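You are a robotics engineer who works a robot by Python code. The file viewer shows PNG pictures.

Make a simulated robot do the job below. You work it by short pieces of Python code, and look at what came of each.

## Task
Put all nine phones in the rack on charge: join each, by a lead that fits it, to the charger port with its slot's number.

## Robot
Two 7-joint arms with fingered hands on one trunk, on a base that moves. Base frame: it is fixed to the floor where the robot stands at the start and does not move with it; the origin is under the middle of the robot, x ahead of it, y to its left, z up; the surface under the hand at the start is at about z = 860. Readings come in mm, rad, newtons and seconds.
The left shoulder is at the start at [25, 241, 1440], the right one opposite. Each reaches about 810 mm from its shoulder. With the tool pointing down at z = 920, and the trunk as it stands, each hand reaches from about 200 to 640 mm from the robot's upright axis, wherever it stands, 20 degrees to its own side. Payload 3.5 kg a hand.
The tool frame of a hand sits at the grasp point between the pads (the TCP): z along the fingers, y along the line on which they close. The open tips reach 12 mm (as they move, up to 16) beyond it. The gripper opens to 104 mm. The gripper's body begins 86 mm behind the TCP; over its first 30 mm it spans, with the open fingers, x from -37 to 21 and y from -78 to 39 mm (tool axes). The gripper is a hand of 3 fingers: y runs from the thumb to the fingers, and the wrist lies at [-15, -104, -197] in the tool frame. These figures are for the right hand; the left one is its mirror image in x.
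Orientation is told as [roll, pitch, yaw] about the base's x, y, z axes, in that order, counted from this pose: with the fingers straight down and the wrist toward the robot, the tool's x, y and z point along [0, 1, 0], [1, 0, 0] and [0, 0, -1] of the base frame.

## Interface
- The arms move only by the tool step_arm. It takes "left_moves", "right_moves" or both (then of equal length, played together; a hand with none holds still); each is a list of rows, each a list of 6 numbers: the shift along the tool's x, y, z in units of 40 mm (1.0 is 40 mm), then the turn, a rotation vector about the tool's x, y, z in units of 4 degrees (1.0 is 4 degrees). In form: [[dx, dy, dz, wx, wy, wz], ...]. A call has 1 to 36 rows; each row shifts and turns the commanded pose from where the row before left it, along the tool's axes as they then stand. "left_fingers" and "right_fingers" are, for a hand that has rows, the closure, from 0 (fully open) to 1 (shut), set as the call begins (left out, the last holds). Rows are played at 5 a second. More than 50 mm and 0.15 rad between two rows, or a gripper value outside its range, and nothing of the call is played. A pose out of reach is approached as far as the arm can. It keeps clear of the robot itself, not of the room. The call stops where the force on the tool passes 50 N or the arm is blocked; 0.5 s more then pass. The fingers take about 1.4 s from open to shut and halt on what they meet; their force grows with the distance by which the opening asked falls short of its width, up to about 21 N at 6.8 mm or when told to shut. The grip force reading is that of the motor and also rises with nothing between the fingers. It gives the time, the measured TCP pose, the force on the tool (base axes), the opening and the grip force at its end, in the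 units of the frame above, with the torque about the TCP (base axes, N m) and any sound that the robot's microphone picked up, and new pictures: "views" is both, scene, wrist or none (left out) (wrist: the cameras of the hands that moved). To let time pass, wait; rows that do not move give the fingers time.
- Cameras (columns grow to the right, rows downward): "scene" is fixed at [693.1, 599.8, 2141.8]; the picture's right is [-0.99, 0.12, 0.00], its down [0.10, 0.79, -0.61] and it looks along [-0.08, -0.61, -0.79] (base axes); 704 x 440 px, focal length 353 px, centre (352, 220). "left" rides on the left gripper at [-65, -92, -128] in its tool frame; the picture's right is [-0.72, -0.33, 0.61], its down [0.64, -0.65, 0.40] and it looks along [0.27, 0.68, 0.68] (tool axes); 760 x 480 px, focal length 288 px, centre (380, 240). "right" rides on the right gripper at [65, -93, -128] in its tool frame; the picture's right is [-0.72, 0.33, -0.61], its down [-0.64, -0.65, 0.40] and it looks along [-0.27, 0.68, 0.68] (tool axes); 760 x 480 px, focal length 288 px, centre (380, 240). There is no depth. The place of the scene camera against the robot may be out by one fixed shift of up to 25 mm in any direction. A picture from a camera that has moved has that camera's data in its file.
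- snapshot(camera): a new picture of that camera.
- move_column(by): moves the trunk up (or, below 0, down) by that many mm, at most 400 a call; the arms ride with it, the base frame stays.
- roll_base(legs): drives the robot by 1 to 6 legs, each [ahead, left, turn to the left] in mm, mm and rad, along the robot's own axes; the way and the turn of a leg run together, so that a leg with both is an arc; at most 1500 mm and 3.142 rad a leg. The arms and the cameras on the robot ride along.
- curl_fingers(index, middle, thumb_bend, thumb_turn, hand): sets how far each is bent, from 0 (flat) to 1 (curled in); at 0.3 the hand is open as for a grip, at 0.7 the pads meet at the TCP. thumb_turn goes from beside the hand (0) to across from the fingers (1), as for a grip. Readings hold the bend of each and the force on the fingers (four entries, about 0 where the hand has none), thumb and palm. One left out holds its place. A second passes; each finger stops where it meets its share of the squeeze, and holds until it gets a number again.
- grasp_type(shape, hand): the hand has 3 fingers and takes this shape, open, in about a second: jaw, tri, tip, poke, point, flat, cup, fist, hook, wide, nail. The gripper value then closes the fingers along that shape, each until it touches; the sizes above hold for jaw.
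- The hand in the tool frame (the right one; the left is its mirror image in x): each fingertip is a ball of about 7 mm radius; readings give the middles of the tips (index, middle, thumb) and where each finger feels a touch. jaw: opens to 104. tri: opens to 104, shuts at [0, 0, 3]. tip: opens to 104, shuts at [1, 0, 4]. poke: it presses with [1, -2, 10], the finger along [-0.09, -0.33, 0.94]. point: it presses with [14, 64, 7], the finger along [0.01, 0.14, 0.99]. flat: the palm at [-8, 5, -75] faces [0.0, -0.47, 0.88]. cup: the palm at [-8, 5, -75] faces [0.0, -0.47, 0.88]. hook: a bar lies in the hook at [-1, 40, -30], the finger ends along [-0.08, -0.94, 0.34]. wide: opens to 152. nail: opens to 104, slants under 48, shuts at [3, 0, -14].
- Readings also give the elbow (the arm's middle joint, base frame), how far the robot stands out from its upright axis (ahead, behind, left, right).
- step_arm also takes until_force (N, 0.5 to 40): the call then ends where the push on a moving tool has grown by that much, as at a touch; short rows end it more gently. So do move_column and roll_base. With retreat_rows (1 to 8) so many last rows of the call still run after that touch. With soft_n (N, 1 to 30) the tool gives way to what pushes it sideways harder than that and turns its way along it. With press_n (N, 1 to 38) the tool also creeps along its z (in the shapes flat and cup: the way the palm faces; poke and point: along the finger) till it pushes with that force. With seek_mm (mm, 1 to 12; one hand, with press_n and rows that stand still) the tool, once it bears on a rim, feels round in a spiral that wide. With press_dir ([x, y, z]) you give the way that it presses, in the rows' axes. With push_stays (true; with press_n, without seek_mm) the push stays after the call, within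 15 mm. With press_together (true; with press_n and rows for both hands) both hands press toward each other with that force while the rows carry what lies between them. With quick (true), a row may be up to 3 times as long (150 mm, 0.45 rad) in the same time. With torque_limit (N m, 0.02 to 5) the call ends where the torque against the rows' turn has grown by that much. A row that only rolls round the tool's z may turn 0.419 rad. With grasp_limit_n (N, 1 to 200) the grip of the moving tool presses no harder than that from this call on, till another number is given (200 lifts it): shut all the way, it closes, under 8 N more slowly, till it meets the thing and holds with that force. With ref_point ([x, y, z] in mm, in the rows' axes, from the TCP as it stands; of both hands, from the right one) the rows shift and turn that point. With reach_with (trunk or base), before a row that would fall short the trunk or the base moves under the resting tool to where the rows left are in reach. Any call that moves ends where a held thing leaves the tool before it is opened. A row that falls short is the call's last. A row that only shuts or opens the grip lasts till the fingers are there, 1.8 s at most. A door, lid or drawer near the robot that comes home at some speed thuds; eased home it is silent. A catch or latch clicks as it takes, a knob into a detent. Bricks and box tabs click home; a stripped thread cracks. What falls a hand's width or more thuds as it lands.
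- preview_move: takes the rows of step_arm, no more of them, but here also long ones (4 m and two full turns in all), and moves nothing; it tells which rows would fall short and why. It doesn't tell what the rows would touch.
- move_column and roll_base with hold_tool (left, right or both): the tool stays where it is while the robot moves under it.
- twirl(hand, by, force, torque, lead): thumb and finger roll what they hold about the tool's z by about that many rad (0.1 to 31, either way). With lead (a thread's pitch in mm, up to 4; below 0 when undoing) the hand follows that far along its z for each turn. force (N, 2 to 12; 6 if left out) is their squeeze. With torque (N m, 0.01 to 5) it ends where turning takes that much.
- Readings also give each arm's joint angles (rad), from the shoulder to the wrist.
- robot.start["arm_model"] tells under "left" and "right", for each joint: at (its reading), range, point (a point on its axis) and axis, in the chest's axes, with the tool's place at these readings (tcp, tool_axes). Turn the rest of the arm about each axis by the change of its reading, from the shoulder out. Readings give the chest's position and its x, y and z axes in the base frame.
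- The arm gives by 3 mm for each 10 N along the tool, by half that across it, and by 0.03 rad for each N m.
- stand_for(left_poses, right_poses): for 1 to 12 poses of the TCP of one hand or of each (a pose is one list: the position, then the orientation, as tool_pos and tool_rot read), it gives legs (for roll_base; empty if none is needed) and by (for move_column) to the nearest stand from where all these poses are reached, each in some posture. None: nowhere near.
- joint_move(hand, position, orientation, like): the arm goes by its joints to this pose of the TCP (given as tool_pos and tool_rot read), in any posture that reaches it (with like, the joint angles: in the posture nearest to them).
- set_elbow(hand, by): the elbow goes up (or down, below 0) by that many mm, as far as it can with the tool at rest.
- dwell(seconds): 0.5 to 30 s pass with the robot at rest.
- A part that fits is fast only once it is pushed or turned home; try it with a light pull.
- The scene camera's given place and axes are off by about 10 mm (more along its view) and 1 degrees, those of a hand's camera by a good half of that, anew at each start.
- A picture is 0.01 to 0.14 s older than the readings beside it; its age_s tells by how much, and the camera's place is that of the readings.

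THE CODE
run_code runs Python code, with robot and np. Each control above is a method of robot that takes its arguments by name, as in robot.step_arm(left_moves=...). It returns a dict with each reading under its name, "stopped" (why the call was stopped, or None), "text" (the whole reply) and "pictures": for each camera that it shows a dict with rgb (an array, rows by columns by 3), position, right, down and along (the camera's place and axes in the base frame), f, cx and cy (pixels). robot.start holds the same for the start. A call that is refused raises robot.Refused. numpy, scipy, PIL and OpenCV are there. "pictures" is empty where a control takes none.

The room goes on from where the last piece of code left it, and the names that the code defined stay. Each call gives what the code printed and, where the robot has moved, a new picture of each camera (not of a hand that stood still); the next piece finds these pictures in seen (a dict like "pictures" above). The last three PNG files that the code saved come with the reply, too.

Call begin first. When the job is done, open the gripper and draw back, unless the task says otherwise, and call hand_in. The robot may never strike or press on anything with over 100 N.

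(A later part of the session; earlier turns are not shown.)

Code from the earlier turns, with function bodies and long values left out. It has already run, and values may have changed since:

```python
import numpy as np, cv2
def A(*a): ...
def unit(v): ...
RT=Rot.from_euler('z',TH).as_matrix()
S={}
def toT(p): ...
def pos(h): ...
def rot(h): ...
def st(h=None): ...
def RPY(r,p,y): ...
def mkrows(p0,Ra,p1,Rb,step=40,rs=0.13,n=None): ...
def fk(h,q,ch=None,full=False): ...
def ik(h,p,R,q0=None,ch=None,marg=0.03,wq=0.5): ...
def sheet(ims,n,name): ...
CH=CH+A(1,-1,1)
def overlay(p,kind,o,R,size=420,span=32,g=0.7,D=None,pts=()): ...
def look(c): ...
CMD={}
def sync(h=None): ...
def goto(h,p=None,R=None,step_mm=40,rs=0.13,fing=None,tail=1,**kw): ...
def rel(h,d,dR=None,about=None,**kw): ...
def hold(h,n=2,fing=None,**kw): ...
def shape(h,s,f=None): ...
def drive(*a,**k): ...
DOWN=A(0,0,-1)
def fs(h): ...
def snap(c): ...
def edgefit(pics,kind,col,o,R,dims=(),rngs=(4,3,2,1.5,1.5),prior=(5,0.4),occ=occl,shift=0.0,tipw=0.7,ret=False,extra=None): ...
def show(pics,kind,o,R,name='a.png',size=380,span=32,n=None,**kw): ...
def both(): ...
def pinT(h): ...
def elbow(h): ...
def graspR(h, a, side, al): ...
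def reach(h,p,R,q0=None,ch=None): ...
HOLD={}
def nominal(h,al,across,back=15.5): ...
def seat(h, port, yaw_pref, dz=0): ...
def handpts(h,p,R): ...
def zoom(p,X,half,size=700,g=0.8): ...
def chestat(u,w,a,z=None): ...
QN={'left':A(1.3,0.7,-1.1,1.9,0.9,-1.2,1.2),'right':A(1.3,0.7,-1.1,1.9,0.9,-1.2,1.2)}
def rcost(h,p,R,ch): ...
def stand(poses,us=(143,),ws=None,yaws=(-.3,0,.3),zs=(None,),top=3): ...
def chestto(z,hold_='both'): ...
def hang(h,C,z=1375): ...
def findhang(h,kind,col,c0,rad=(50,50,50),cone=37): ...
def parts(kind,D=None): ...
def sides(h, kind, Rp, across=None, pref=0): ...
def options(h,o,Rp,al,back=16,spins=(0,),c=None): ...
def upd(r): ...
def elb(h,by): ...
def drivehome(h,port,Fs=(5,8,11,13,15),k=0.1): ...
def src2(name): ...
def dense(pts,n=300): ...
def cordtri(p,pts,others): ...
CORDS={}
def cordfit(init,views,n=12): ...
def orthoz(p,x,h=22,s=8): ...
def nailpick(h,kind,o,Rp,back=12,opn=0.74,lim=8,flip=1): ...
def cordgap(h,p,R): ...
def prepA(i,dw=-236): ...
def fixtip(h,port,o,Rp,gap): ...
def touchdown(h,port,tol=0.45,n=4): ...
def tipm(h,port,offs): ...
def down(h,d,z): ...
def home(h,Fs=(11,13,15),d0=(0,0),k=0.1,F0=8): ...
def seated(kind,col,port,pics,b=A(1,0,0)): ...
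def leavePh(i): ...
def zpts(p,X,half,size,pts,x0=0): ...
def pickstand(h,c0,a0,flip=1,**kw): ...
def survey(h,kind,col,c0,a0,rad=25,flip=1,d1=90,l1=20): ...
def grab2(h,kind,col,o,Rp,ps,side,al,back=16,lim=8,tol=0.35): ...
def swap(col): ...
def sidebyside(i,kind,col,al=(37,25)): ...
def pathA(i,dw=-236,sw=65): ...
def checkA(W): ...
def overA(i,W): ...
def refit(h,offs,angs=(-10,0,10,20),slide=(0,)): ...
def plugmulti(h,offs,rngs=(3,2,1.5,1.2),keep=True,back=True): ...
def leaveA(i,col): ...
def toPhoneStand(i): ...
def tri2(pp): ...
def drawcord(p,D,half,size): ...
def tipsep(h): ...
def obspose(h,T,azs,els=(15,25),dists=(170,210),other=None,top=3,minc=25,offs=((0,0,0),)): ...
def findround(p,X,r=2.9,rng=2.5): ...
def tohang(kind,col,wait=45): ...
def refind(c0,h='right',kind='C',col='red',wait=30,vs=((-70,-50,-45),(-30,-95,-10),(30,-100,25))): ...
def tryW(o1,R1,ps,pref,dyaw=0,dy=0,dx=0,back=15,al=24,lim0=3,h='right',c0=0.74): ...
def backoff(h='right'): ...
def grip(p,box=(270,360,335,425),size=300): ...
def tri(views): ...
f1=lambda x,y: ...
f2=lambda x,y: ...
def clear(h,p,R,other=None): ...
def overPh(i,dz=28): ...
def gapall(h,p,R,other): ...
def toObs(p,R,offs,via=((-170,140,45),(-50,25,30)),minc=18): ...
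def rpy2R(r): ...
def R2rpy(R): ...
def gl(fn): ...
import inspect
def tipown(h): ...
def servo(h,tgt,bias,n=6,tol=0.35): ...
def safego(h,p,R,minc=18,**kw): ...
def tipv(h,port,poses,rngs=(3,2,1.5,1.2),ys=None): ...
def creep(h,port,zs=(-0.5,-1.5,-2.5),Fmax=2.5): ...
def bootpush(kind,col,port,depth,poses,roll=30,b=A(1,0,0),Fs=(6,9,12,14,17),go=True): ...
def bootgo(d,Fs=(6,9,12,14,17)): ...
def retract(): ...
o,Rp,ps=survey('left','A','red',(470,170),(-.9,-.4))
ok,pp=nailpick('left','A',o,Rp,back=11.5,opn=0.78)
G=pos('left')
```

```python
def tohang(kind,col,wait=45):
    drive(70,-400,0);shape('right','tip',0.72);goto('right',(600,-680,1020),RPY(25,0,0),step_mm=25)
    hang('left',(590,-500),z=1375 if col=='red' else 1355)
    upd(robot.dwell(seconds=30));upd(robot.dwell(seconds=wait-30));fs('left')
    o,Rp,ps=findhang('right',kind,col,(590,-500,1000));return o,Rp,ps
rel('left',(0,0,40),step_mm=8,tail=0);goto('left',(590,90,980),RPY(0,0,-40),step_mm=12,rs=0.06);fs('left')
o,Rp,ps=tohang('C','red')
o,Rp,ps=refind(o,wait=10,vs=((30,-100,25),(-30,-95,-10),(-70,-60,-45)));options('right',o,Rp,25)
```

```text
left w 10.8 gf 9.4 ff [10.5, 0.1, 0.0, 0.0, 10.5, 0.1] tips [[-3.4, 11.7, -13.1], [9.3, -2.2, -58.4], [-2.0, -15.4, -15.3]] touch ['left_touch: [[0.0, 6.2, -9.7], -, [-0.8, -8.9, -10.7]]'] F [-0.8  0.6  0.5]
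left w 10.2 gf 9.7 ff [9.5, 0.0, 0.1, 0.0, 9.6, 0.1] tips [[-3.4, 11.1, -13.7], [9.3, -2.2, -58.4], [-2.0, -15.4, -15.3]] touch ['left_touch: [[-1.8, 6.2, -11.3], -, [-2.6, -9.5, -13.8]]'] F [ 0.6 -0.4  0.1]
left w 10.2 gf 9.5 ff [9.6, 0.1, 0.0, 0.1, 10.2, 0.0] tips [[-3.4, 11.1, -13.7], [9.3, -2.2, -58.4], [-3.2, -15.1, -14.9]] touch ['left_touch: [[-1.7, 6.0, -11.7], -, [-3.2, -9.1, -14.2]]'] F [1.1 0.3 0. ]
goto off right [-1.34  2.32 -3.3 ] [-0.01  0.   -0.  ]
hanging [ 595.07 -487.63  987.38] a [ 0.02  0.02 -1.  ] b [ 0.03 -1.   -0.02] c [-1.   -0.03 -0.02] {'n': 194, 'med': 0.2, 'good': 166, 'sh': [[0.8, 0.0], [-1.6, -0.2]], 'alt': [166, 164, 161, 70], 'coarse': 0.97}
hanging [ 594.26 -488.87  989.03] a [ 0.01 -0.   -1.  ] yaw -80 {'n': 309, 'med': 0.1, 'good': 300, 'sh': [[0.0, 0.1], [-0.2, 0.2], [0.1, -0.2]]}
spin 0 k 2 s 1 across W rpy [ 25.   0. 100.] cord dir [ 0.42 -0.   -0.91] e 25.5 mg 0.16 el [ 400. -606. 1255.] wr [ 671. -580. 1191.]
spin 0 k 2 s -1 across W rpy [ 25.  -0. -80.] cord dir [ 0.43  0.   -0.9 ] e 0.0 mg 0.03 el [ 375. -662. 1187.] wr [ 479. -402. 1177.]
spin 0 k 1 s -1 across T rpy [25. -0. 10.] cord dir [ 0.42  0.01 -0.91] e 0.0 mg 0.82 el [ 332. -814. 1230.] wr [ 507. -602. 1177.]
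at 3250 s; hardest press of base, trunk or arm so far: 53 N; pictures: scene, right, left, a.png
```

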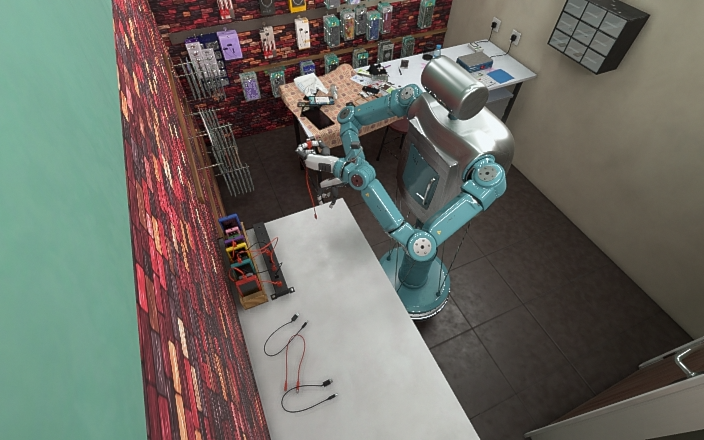

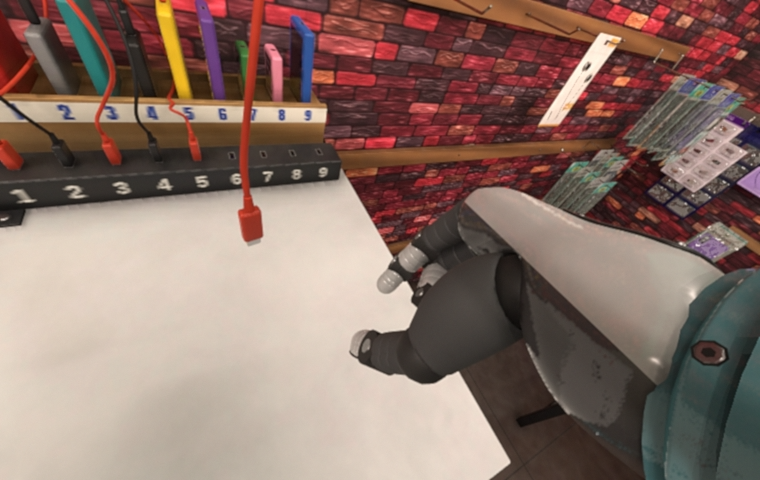

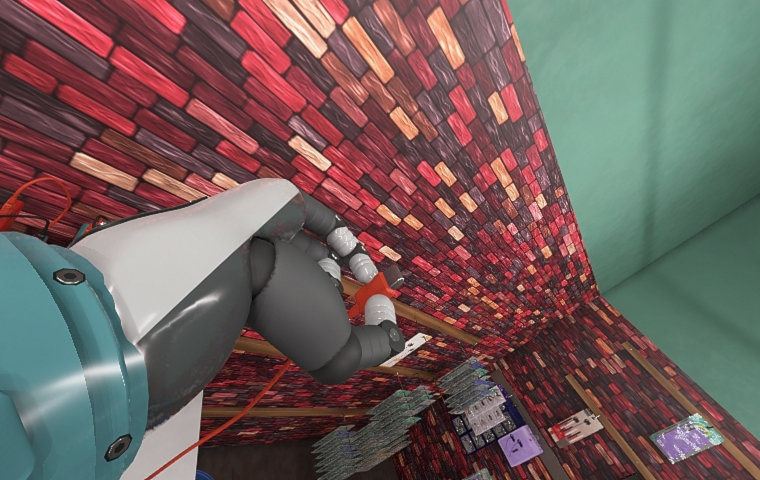

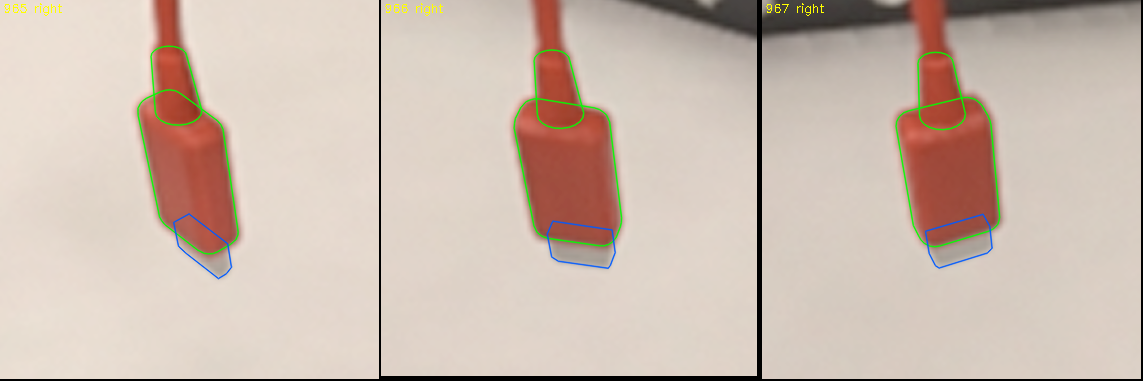

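```python
for du in (0,-60,-100):
  for pref in (1.75,-1.4):
    s=sides('right','C',Rp,across='W',pref=np.degrees(pref));R=graspR('right',Rp[:,0],s,24);G=o-15.5*Rp[:,0]+A(du,0,0)
    print(du,end=' ');stand([('right',G-R@pinT('right')-s*70,R),('right',G-R@pinT('right'),R),('left',CMD['left'][0]+A(du,0,0),CMD['left'][1])],us=(40,90,140),ws=(-650,-575,-500,-425,-350,-275),yaws=(-.6,-.3,0,.3,.6),zs=(1330,),top=2)
```

```text
grasp yaw 100
0 stand [(np.float64(0.7), 140, -500, 0.6, 1330), (np.float64(0.78), 140, -500, 0.3, 1330)]
grasp yaw -80
0 stand [(np.float64(1.89), 40, -275, -0.3, 1330), (np.float64(3.07), 40, -350, -0.3, 1330)]
grasp yaw 100
-60 stand [(np.float64(0.67), 90, -500, 0.3, 1330), (np.float64(0.73), 140, -575, 0.6, 1330)]
grasp yaw -80
-60 stand [(np.float64(3.6), 40, -275, -0.6, 1330), (np.float64(8.39), 40, -275, -0.3, 1330)]
grasp yaw 100
-100 stand [(np.float64(0.65), 90, -425, 0.3, 1330), (np.float64(0.67), 40, -500, 0.6, 1330)]
grasp yaw -80
-100 stand [(np.float64(19.34), 40, -275, -0.6, 1330), (np.float64(25.08), 40, -275, -0.3, 1330)]
at 3250 s; hardest press of base, trunk or arm so far: 53 N; pictures: none, as the robot has not moved
```

```python
goto('right',A(570,-610,990),RPY(25,0,0),step_mm=20,tail=0);goto('right',A(640,-600,990),RPY(25,0,40),step_mm=20)
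drive(138,-505,0.42,hold_tool='both')
o,Rp,ps=refind(o,wait=30,vs=((55,-95,40),(85,-45,75),(85,10,105)));options('right',o,Rp,25)
```

```text
hanging [ 593.61 -490.33  989.97] a [-0.01  0.01 -1.  ] yaw -78 {'n': 257, 'med': 0.2, 'good': 208, 'sh': [[0.1, 0.1], [0.0, 0.1], [-0.1, -0.2]]}
spin 0 k 2 s 1 across W rpy [ 26.  -1. 102.] cord dir [ 0.43  0.01 -0.9 ] e 0.0 mg 0.74 el [ 552. -795. 1240.] wr [ 712. -575. 1176.]
spin 0 k 2 s -1 across W rpy [ 24.   1. -78.] cord dir [ 0.41 -0.01 -0.91] e 0.0 mg 0.29 el [ 565. -625. 1338.] wr [ 480. -410. 1181.]
spin 0 k 1 s -1 across T rpy [26.  1. 12.] cord dir [ 0.43 -0.01 -0.9 ] e 0.0 mg 0.25 el [ 481. -886. 1192.] wr [ 514. -608. 1178.]
at 3296 s; hardest press of base, trunk or arm so far: 53 N; pictures: scene, right, a.png
```

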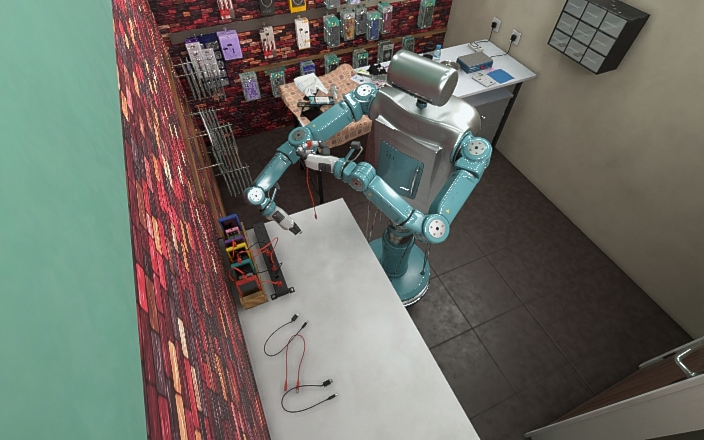

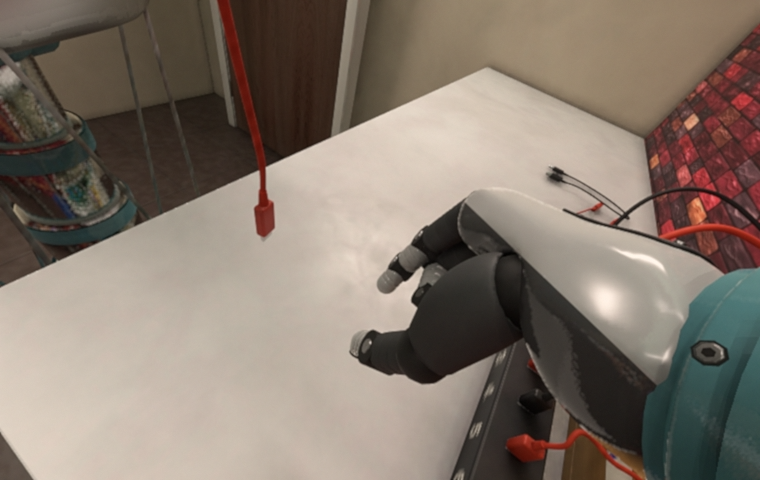

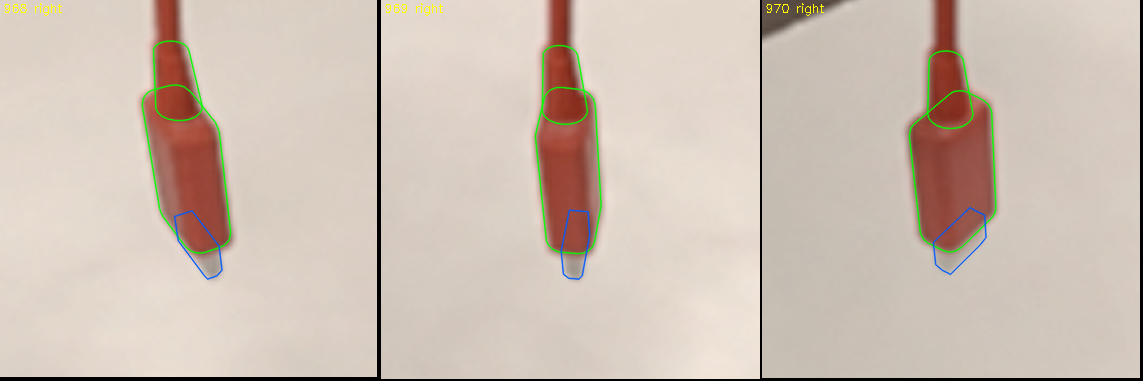

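```python
o2,R2=tryW(o,Rp,ps,100,dyaw=3,dy=1.0,dx=2.0,al=22)
```

```text
grasp yaw 102
[ 593.33 -489.86  989.62] [-0.02  0.02 -1.  ] yaw -77 {'n': 368, 'med': 0.24, 'good': 286, 'sh': [[0.2, 0.2], [0.0, 0.2], [-0.4, -0.1], [-0.2, -0.4], [0.4, -0.1]]}
grasp yaw 103
off [-0.41 -0.17  0.72] moved [ 0.5  0.5 -0. ] {'n': 40, 'med': 0.39, 'good': 22}
right w 5.1 gf 3.3 ff [3.3, 0.1, 0.0, 0.0, 3.2, 0.1] tips [[0.9, 9.4, 3.5], [-8.8, -3.5, -52.2], [-0.4, -14.4, 3.3]] touch ['right_touch: [[1.2, 3.8, 4.9], -, [0.0, -7.7, 2.8]]'] F [-0.   0.9  0.2]
tipsep 23.83631682957751
at 3309 s; hardest press of base, trunk or arm so far: 53 N; pictures: scene, right, a.png
```

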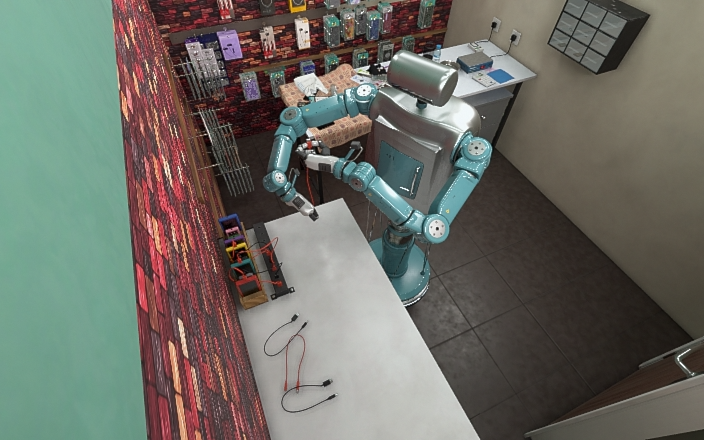

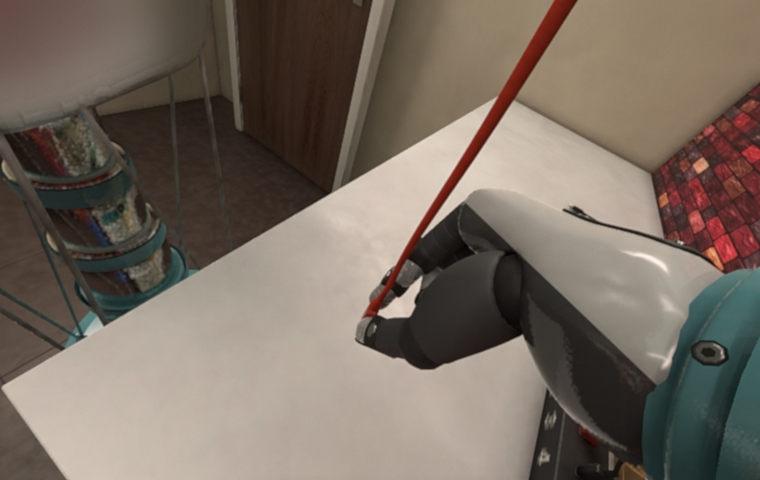

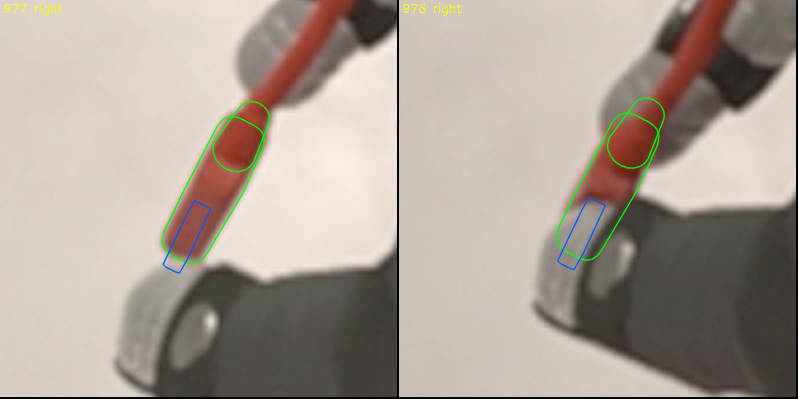

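```python
I=[grip(look('right'))]
for L in (4.5,6,7.5):
    hold('right',4,1.0,grasp_limit_n=L);I.append(grip(look('right')))
fs('right');sheet(I,4,'b.png')
if tipsep('right')>20 and S['right_finger forces'][0]>4:
    sync('right');goto('right',CMD['right'][0]+A(0,-15,25),RPY(22,0,45),step_mm=8,rs=0.06)
    drive(75,-410,0,hold_tool='both');fs('right');fs('left')
    o,Rp,ps=swap('red')
```

```text
right w 6.4 gf 7.3 ff [7.5, 0.0, 0.0, 0.0, 7.5, 0.0] tips [[1.0, 9.6, 4.2], [-9.1, -3.0, -58.2], [0.5, -13.3, 3.2]] touch ['right_touch: [[0.8, 4.6, 3.7], -, [0.6, -8.5, 3.2]]'] F [ 0.9 -0.6  0.6]
right w 6.4 gf 7.5 ff [7.5, 0.0, 0.0, 0.0, 7.5, 0.0] tips [[1.0, 9.6, 4.2], [-9.1, -3.0, -58.2], [0.3, -13.5, 2.7]] touch ['right_touch: [[1.1, 5.1, 4.2], -, [-0.4, -7.3, 3.0]]'] F [-0.6 -0.3  0.4]
left w 10.3 gf 10.0 ff [9.4, 0.1, 0.0, 0.0, 10.1, 0.0] tips [[-3.4, 11.5, -12.9], [9.3, -2.2, -58.4], [-1.6, -13.7, -14.9]] touch ['left_touch: [[-3.1, 6.6, -12.0], -, [-1.9, -9.1, -13.5]]'] F [-0.1 -0.4 -0.6]
right w 6.4 gf 7.9 ff [7.5, 0.1, 0.0, 0.0, 7.5, 0.0] tips [[1.0, 9.6, 4.2], [-9.1, -3.0, -58.2], [0.3, -13.5, 2.7]] touch ['right_touch: [[1.6, 5.3, 3.9], -, [-0.1, -6.6, 3.4]]'] F [-0.6 -0.1 -0.7]
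right w 6.4 gf 7.5 ff [7.6, 0.0, 0.0, 0.0, 7.6, 0.0] tips [[1.0, 9.6, 4.2], [-9.1, -3.0, -58.2], [0.3, -13.5, 2.7]] touch ['right_touch: [[0.8, 5.4, 4.6], -, [-0.4, -7.0, 3.0]]'] F [-0.5 -0.8  0.2]
hanging [ 577.42 -472.96  967.26] a [-0.41  0.17 -0.9 ] b [0.17 0.98 0.11] c [ 0.89 -0.11 -0.43] {'n': 283, 'med': 0.11, 'good': 279, 'sh': [[0.1, -0.0], [0.7, 0.1]], 'alt': [279, 279, 279, 58], 'coarse': 0.96}
spin 0 k 2 s 1 across W rpy [-11.  -6.  80.] cord dir [ 0.19  0.11 -0.98] e 28.1 mg 0.03 el [ 366. -308. 1221.] wr [ 491. -553. 1170.]
spin 0 k 2 s -1 across W rpy [ -63.    6. -100.] cord dir [ 0.88 -0.11 -0.45] e 118.1 mg 0.16 el [ 390. -260. 1232.] wr [ 644. -342. 1148.]
spin 0 k 1 s -1 across T rpy [-30.  26.  -7.] cord dir [ 0.45 -0.43 -0.78] e 0.0 mg 0.5 el [ 417. -165. 1297.] wr [ 574. -361. 1174.]
at 3372 s; hardest press of base, trunk or arm so far: 53 N; pictures: scene, right, left, b.png, a.png
```

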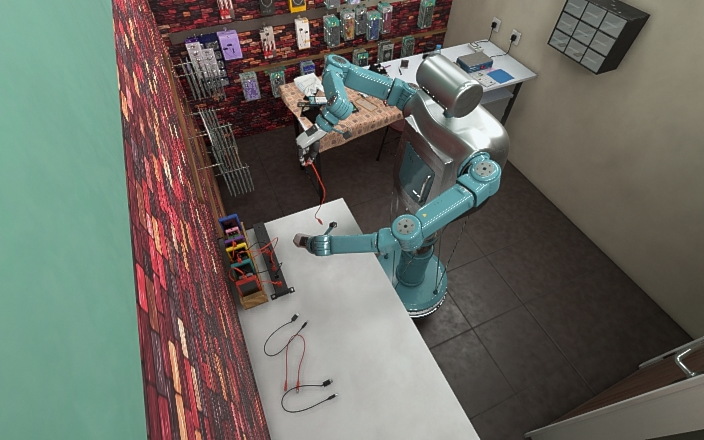

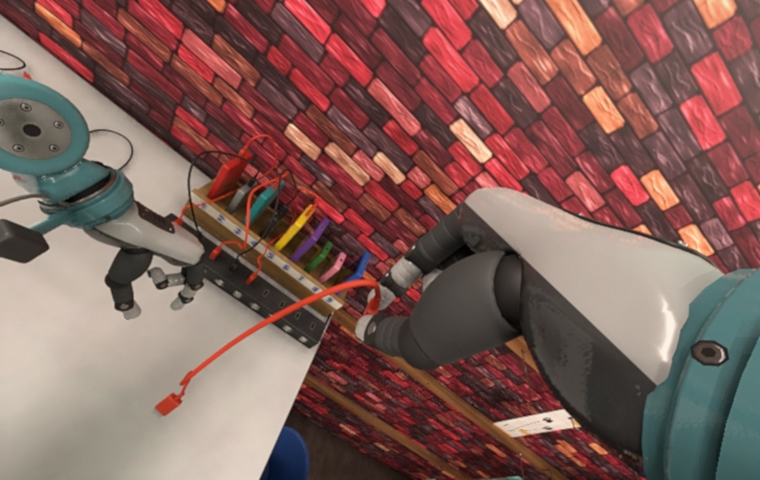

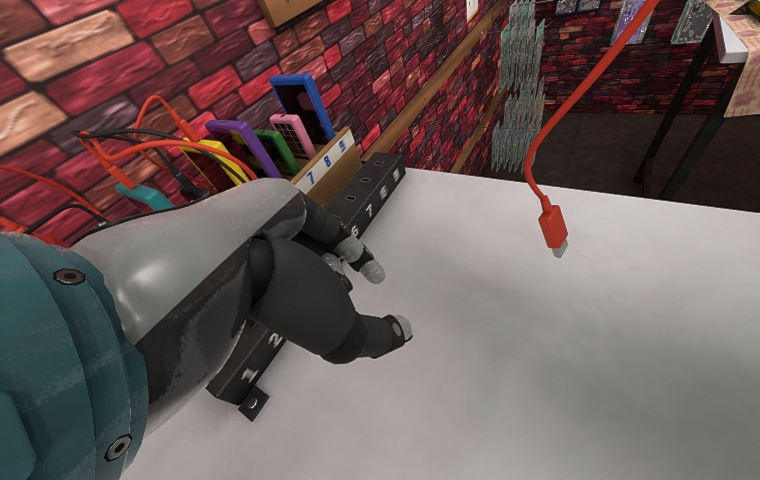

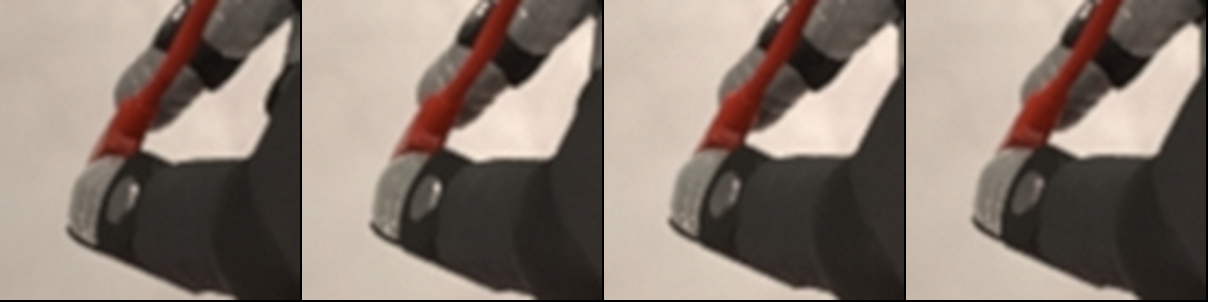

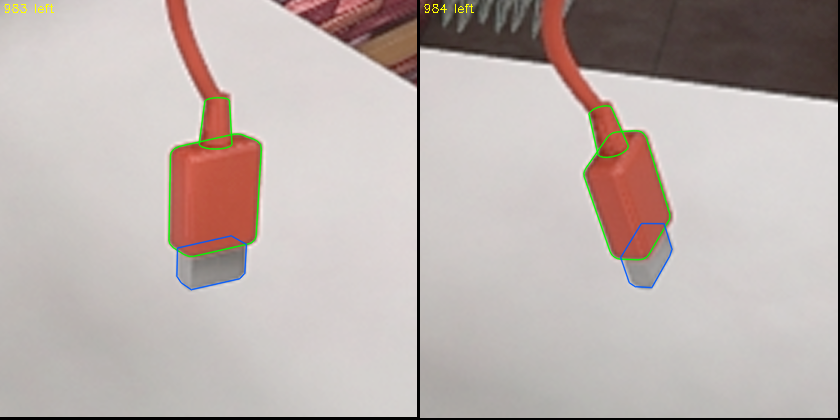

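```python
def redpts(q,c0,c1,n=10):
    pass
a,b=both()
la=[(547,200),(533,187),(527,168),(535,143),(560,113),(590,78),(620,40),(648,5)]
lb=[(190,375),(215,355),(250,332),(290,308),(330,290),(360,283),(378,290)]
top=pos('right')+rot('right')@(pinT('right')+A(7,0,-17))
XC=cordfit([o-33*Rp[:,0],(598,-475,1030),(575,-480,1100),(560,-490,1180),(570,-490,1260),(590,-495,1300),top],[(a,la),(b,lb)],14);print(XC.round())
for f in (1,0.6,0.3):
    ax=unit(Rp[:,0]*f+DOWN*(1-f));sd=-unit(Rp[:,1]-ax*(ax@Rp[:,1]));R=graspR('left',ax,sd,37);G=o-16*Rp[:,0];X,r_=handpts('left',G-R@pinT('left'),R)
    dd=np.linalg.norm(X[:,None]-dense(XC,60)[None,6:],axis=2)-r_[:,None]-2;k=np.unravel_index(dd.argmin(),dd.shape);print(f,np.degrees(R2rpy(R)).round(),dd.min().round(),(R.T@(X[k[0]]-G)).round())
```

```text
cord len 343.0 cost 11.3
[[ 591. -479.  997.]
 [ 602. -476. 1021.]
 [ 596. -471. 1045.]
 [ 585. -467. 1068.]
 [ 574. -464. 1092.]
 [ 564. -461. 1116.]
 [ 560. -461. 1143.]
 [ 559. -462. 1169.]
 [ 561. -464. 1196.]
 [ 565. -468. 1222.]
 [ 571. -472. 1247.]
 [ 578. -479. 1272.]
 [ 587. -491. 1292.]
 [ 595. -513. 1289.]]
1 [-30.  26.  -7.] -19.0 [ -72.  -94. -142.]
0.6 [-33.  15.  -8.] -7.0 [ -72.  -94. -142.]
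0.3 [-35.   8.  -9.] 14.0 [  1.  26. -69.]
at 3372 s; hardest press of base, trunk or arm so far: 53 N; pictures: none, as the robot has not moved
```

```python
for al in (25,30,37,44,50):
  out=[]
  for f in (1,0.8,0.6,0.45):
    ax=unit(Rp[:,0]*f+DOWN*(1-f));sd=-unit(Rp[:,1]-ax*(ax@Rp[:,1]));R=graspR('left',ax,sd,al);G=o-16*Rp[:,0];X,r_=handpts('left',G-R@pinT('left'),R)
    dd=np.linalg.norm(X[:,None]-dense(XC,60)[None,6:],axis=2)-r_[:,None]-2;out.append(round(dd.min()))
  print(al,out)
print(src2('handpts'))
```

```text
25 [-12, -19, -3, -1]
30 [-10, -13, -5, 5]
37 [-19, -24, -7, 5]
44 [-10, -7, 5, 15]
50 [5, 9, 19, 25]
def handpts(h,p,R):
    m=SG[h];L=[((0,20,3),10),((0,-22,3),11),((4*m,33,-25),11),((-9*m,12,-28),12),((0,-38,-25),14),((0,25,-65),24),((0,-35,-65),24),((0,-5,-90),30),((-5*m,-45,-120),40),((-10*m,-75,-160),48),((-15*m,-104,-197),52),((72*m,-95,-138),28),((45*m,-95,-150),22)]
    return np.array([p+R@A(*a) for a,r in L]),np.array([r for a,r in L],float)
at 3372 s; hardest press of base, trunk or arm so far: 53 N; pictures: none, as the robot has not moved
```

```python
def grab3(h,kind,col,o,Rp,ps,side,al,back=16,lim=8,tol=0.35,f=1.0,dpin=(0,0,0),fk_=None):
    k=1 if abs(side@Rp[:,1])>.7 else 2;sg=np.sign(side@Rp[:,k]);V=list(ps);pin=pinT(h)+A(*dpin);fk_=fk_ or kind
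    def GR(Rp):
        ax=unit(Rp[:,0]*f+DOWN*(1-f));sd=sg*unit(Rp[:,k]-ax*(ax@Rp[:,k]));return graspR(h,ax,sd,al),sd
    R,side=GR(Rp);G=o-back*Rp[:,0];ap=unit(side*0.8+R[:,2]*0.4)
    goto(h,G-R@pin-ap*45,R,step_mm=25,tail=3);V.append(look(h))
    goto(h,G-R@pin-side*22,R,step_mm=15,tail=4);V.append(look(h))
    o,Rp,i3=edgefit(V,fk_,col,o,Rp,prior=(2,0.2),rngs=(7,5,3,2,1.5),shift=1);print('views',i3)
    R,side=GR(Rp);G=o-back*Rp[:,0]
    goto(h,G-R@pin-side*10,R,step_mm=8,rs=0.05,tail=4)
    for it in range(5):
        b=look(h);o2,R2,i2=edgefit([b],fk_,col,o,Rp,prior=(0.8,0.03),rngs=(5,3,2,1.5))
        d=o2-back*R2[:,0]-(b['vt'][0]+b['vt'][1]@pin);dt=b['vt'][1].T@d;print('off',dt,'moved',(o2-o).round(1),i2)
        if it and abs(d@side)<tol and np.linalg.norm(d)<1.5:break
        rel(h,d,step_mm=5,tail=4)
    if i2['good']<15:sheet([overlay(b,kind,o2,R2,size=400,span=35)],1,'a.png');print('poor fit');return False
    hold(h,5,1.0,grasp_limit_n=3);fs(h);p1=look(h)
    ok=S[h+'_finger forces'][0]>1
    if ok:hold(h,2,1.0,grasp_limit_n=5.5);hold(h,3,1.0,grasp_limit_n=lim);fs(h)
    p2=look(h);G=pos(h)+rot(h)@pinT(h)
    sheet([overlay(b,kind,o2,R2,size=400,span=35),zoom(p1,G,45,400),zoom(p2,G,45,400)],3,'a.png')
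    return ok and S[h+'_finger forces'][0]>2
ok=grab3('left','A','red',o,Rp,ps,-Rp[:,1],42,lim=11,tol=0.6,f=0.65);print(ok,tipsep('left'));fs('right')
```

```text
views {'n': 493, 'med': 0.12, 'good': 482, 'sh': [[-0.1, -0.3], [0.5, -0.1], [0.1, 0.2], [-0.1, 0.1]]}
off [-6.83  0.84  7.63] moved [ 0.2 -0.1 -0.7] {'n': 71, 'med': 0.11, 'good': 69}
off [ 0.27 -0.08 -0.19] moved [ 0.   0.1 -0.3] {'n': 44, 'med': 0.08, 'good': 44}
left w 2.2 gf 2.9 ff [2.0, 0.1, 0.0, 0.0, 2.2, 0.0] tips [[-2.3, 3.1, 3.6], [8.9, -3.7, -53.2], [-1.0, -11.6, 1.2]] touch ['left_touch: [[-1.4, 0.0, 3.6], -, [0.4, -8.0, 2.7]]'] F [ 0.5  1.  -0.1]
left w 0.0 gf 10.9 ff [11.5, 0.0, 0.0, 0.0, 11.6, 0.0] tips [[-4.1, 0.9, 3.0], [9.2, -2.8, -57.9], [1.4, -10.0, 3.1]] touch ['left_touch: [[-2.6, -1.4, 3.1], -, [1.0, -8.3, 2.6]]'] F [-0.3 -0.   0.3]
True 12.209422590769803
right w 6.2 gf 7.4 ff [7.4, 0.0, 0.0, 0.0, 7.5, 0.1] tips [[1.5, 8.0, 4.1], [-9.1, -3.0, -58.2], [1.2, -13.4, 2.9]] touch ['right_touch: [[2.2, 3.6, 3.7], -, [0.6, -7.6, 3.2]]'] F [-0.3 -1.  -1.1]
at 3383 s; hardest press of base, trunk or arm so far: 53 N; pictures: scene, left, a.png
```

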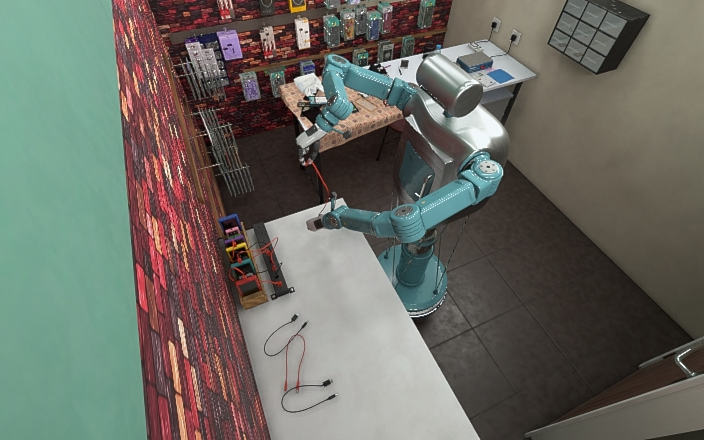

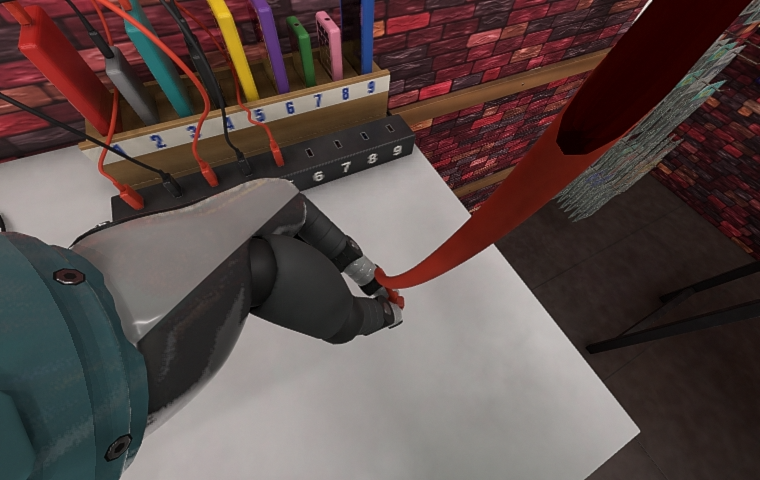

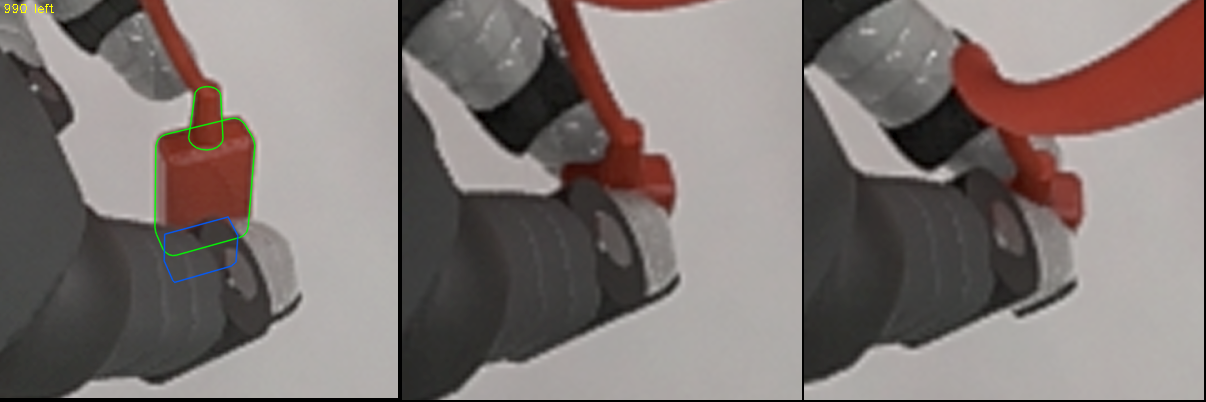

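```python
backoff('left');goto('left',(610,-340,1010),RPY(-25,0,0),step_mm=20);upd(robot.dwell(seconds=30));fs('right')
o,Rp,ps=findhang('left','A','red',(580,-475,970),cone=50,rad=(50,50,40));options('left',o,Rp,37);show(ps,'A',o,Rp,size=420,span=45)
```

```text
right w 6.4 gf 7.9 ff [7.7, 0.0, 0.0, 0.1, 7.7, 0.0] tips [[1.5, 8.0, 4.1], [-9.1, -3.0, -58.2], [0.8, -12.7, 2.2]] touch ['right_touch: [[1.9, 3.9, 4.2], -, [0.9, -8.2, 3.0]]'] F [-0.1  0.  -0.4]
hanging [ 579.21 -474.61  965.2 ] a [-0.4   0.17 -0.9 ] b [0.18 0.98 0.1 ] c [ 0.9  -0.12 -0.42] {'n': 294, 'med': 0.1, 'good': 289, 'sh': [[0.1, 0.1], [0.7, -0.0]], 'alt': [289, 289, 289, 83], 'coarse': 0.97}
spin 0 k 2 s 1 across W rpy [-12.  -6.  79.] cord dir [ 0.21  0.1  -0.97] e 27.6 mg 0.03 el [ 365. -307. 1219.] wr [ 489. -552. 1167.]
spin 0 k 2 s -1 across W rpy [ -62.    6. -101.] cord dir [ 0.88 -0.1  -0.47] e 119.3 mg 0.16 el [ 390. -261. 1233.] wr [ 644. -344. 1148.]
spin 0 k 1 s -1 across T rpy [-31.  25.  -8.] cord dir [ 0.46 -0.42 -0.78] e 40.9 mg 0.03 el [ 418. -180. 1340.] wr [ 552. -326. 1142.]
at 3423 s; hardest press of base, trunk or arm so far: 53 N; pictures: scene, left, a.png
```

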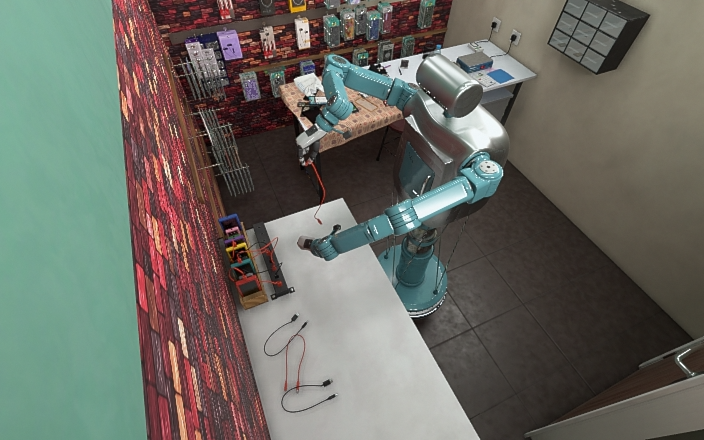

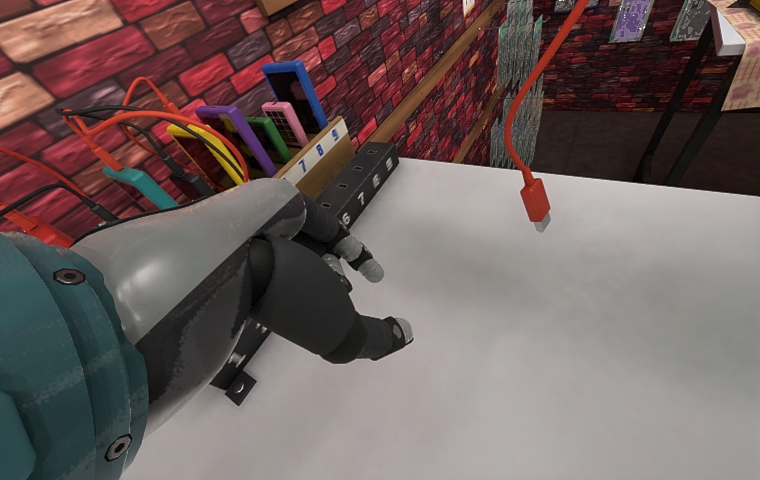

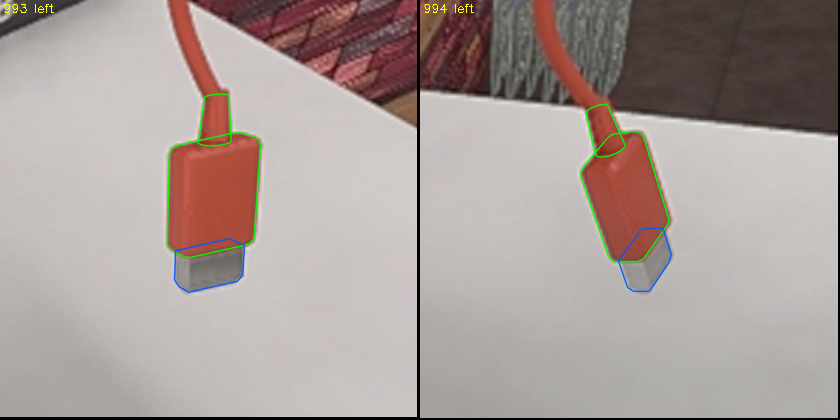

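```python
st();print(elbow('left'))
elb('left',float(1180-elbow('left')[2]))
R=graspR('left',Rp[:,0],-Rp[:,1],49);G=o-16*Rp[:,0];print(np.degrees(R2rpy(R)).round(),reach('left',G-R@pinT('left'),R))
print(robot.preview_move(left_moves=mkrows(*CMD['left'],G-R@pinT('left'),R,40,0.13))['text'][:300])
for al in (37,43,49):
    Hs=dict(HOLD['left']);HOLD['left']=dict(kind='A',col='red');HOLD['left']['o'],HOLD['left']['R']=nominal('left',al,'T',16)[:2]
    p_,R_=seat('left',CH[5],90,0);ch=chestat(141,CH[5][1]-215,-0.05,1220);q_,e_=ik('left',p_,R_,np.array([1.6,0.,-.6,1.2,1.3,-1.,1.5]),ch);print(al,round(e_,1),q_.round(2),round(clear('left',p_,R_)));HOLD['left']=Hs
```

```text
left p [ 649.8 -386.   959.8] rpy [-24.9  -0.1 -39.8] F [-0.4  0.2  0.6] w 31.3 gf 0.0 q [ 1.59  0.1  -2.52  0.83  0.26  0.55  2.21]
right p [ 598.91 -521.13 1276.8 ] rpy [-0.1 -9.9  0.1] F [-0.1 -0.1 -0.4] w 6.4 gf 7.4 q [ 1.98  0.59 -1.57  1.89  1.12 -1.45  1.33]
base [  74.26 -412.09    0.  ] chest [  95.99 -411.91 1325.2 ] t 3422.9 stopped None
[ 418.14 -156.11 1292.1 ]
elbow left [ 380. -133. 1182.] [ 1.07  0.21 -1.05  0.83 -1.62  0.92  2.87]
[-43.  25.  -8.] {'e': 12.7, 'mg': 0.03, 'j': 2, 'q': array([ 1.73,  0.03, -2.54,  1.25,  0.4 ,  0.18,  2.97]), 'el': array([ 419., -176., 1334.]), 'wr': array([ 561., -317., 1138.])}
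left hand would fall short: row 7 (row 7: joint 3, 7 at its end (1 is at the shoulder); short by 17.0 mm and 0.122 rad; another posture of the arm reaches the last pose; with reach_with the robot looks for a place from which the rows are in reach)
left fingertips at the last pose, as now bent (base 
37 0.0 [ 1.15  0.35 -1.18  1.24  0.17 -1.7   2.57] -11
43 0.0 [ 1.09  0.37 -1.15  1.3   0.05 -1.68  2.64] -11
49 0.0 [ 1.03  0.37 -1.13  1.34 -0.07 -1.65  2.7 ] -12
at 3425 s; hardest press of base, trunk or arm so far: 53 N; pictures: scene
```

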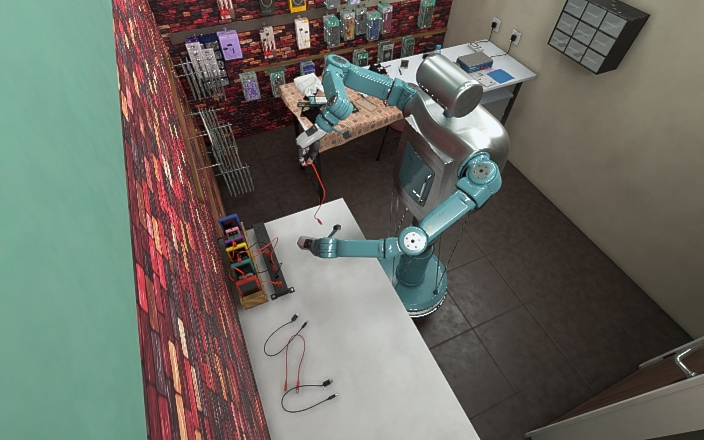

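```python
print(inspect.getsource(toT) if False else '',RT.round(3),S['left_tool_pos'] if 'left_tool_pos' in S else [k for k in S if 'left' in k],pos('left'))
goto('left',(600,-250,1060),RPY(-25,0,-35),step_mm=25,tail=0);goto('left',(540,-130,1130),RPY(-25,-5,-25),step_mm=25);st()
q=np.array(S['left_joint angles']);q2=q.copy()
if q[5]>0:
    q2[4]=q[4]+np.pi*(1 if q[4]<0 else -1);q2[5]=-q[5];q2[6]=q[6]-np.pi*(1 if q[6]>0 else -1)
print(q,q2,fk('left',q2)[0],QN['left'])
```

```text
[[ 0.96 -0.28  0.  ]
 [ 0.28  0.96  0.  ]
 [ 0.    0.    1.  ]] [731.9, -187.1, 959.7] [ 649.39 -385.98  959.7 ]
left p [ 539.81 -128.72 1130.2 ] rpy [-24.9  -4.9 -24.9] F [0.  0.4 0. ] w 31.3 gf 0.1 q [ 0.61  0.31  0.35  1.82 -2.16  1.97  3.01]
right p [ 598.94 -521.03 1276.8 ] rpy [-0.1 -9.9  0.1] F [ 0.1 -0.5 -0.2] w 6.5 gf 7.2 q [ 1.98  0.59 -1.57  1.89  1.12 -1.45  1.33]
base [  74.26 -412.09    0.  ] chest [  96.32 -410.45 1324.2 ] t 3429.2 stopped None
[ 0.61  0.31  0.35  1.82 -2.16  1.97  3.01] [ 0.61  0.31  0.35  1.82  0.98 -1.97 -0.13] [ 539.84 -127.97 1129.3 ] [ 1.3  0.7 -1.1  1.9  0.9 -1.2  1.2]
at 3429 s; hardest press of base, trunk or arm so far: 53 N; pictures: scene, left
```

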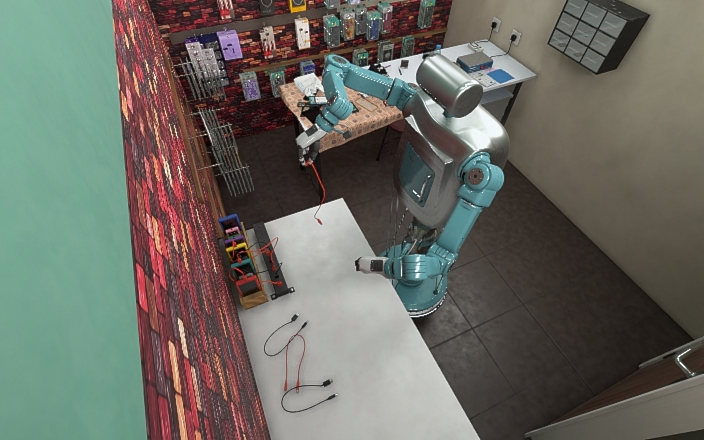

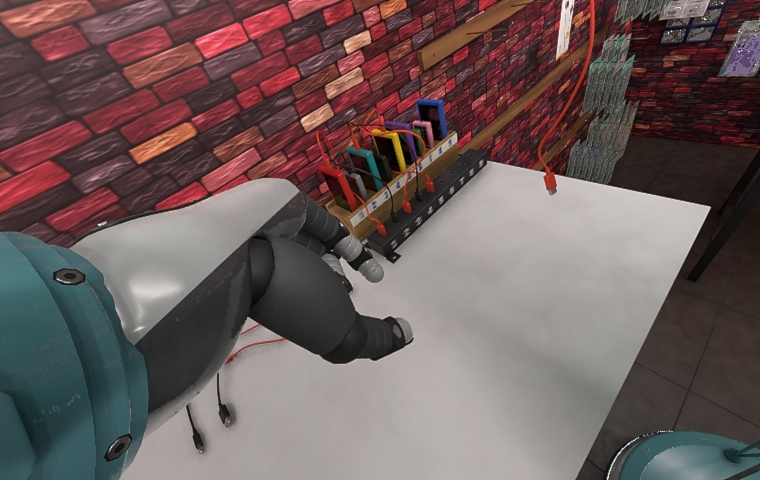

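```python
def jmove(h,p,R,like=None):
    q,e=ik(h,A(*p),R,QN[h] if like is None else like,None);print('like',q.round(2),round(e,2))
    r=upd(robot.joint_move(hand=h,position=(RT@A(*p)).tolist(),orientation=R2rpy(RT@R).tolist(),like=q.tolist()));sync();return r
r=jmove('left',(550,-130,1130),RPY(-25,-5,-10));st();fs('right')
```

```text
like [ 1.08  1.34 -1.05  1.97  1.51 -0.77  0.53] 0.0
left p [ 550.72 -130.26 1130.  ] rpy [-24.8  -5.2 -10. ] F [ 0.3  0.2 -0.2] w 31.3 gf 0.1 q [ 1.01  1.33 -0.99  1.97  1.49 -0.77  0.52]
right p [ 599.16 -520.99 1276.3 ] rpy [-0.1 -9.9  0.1] F [-0.3  0.5  0.2] w 6.5 gf 7.8 q [ 1.98  0.59 -1.58  1.89  1.12 -1.45  1.33]
base [  74.26 -412.09    0.  ] chest [  95.62 -411.39 1326.  ] t 3434.3 stopped None
right w 6.5 gf 7.8 ff [7.8, 0.0, 0.0, 0.0, 7.8, 0.1] tips [[0.8, 8.0, 4.6], [-9.1, -3.0, -58.2], [-0.2, -14.0, 2.7]] touch ['right_touch: [[1.0, 4.0, 4.4], -, [-0.1, -7.6, 2.7]]'] F [-0.3  0.5  0.2]
at 3434 s; hardest press of base, trunk or arm so far: 53 N; pictures: scene, left
```

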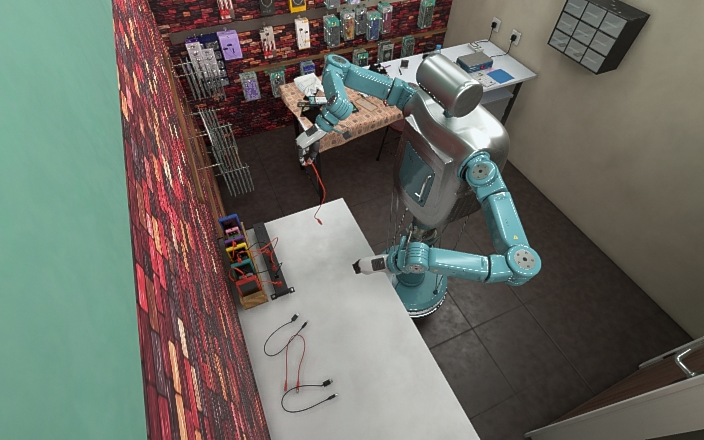

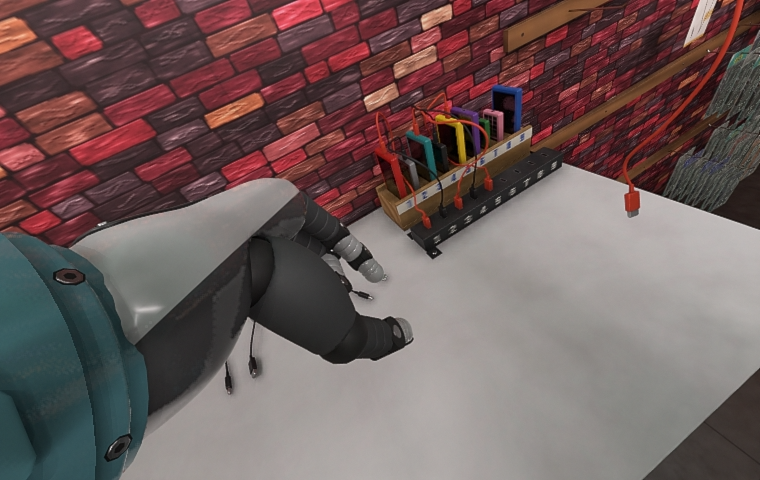

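```python
R=graspR('left',Rp[:,0],-Rp[:,1],49);G=o-16*Rp[:,0];out=[]
for u_ in (75,110,140):
  for w_ in (-560,-500,-440):
    for a_ in (-.3,0,.2):
        ch=chestat(u_,w_,a_,1330);q_,e_=ik('left',G-R@pinT('left'),R,QN['left'],ch,marg=0.2,wq=1.0);c_=rcost('left',G,R,ch)+rcost('right',*CMD['right'],ch)
        out.append((round(c_+3*max(0,0.7+q_[5]),2),u_,w_,a_,q_.round(2).tolist()))
out.sort();[print(x) for x in out[:5]];
```

```text
(np.float64(0.08), 75, -440, -0.3, [0.86, 0.76, -1.09, 1.64, 1.16, -0.86, 1.28])
(np.float64(0.16), 110, -440, -0.3, [0.83, 0.81, -1.12, 1.79, 1.06, -0.85, 1.42])
(np.float64(0.33), 140, -440, -0.3, [0.79, 0.84, -1.13, 1.91, 0.96, -0.86, 1.53])
(np.float64(0.53), 110, -500, -0.3, [0.81, 0.99, -1.14, 1.84, 1.2, -0.76, 1.3])
(np.float64(0.54), 75, -440, 0, [0.98, 0.28, -1.1, 1.24, 1.2, -0.98, 0.98])
at 3434 s; hardest press of base, trunk or arm so far: 53 N; pictures: none, as the robot has not moved
```

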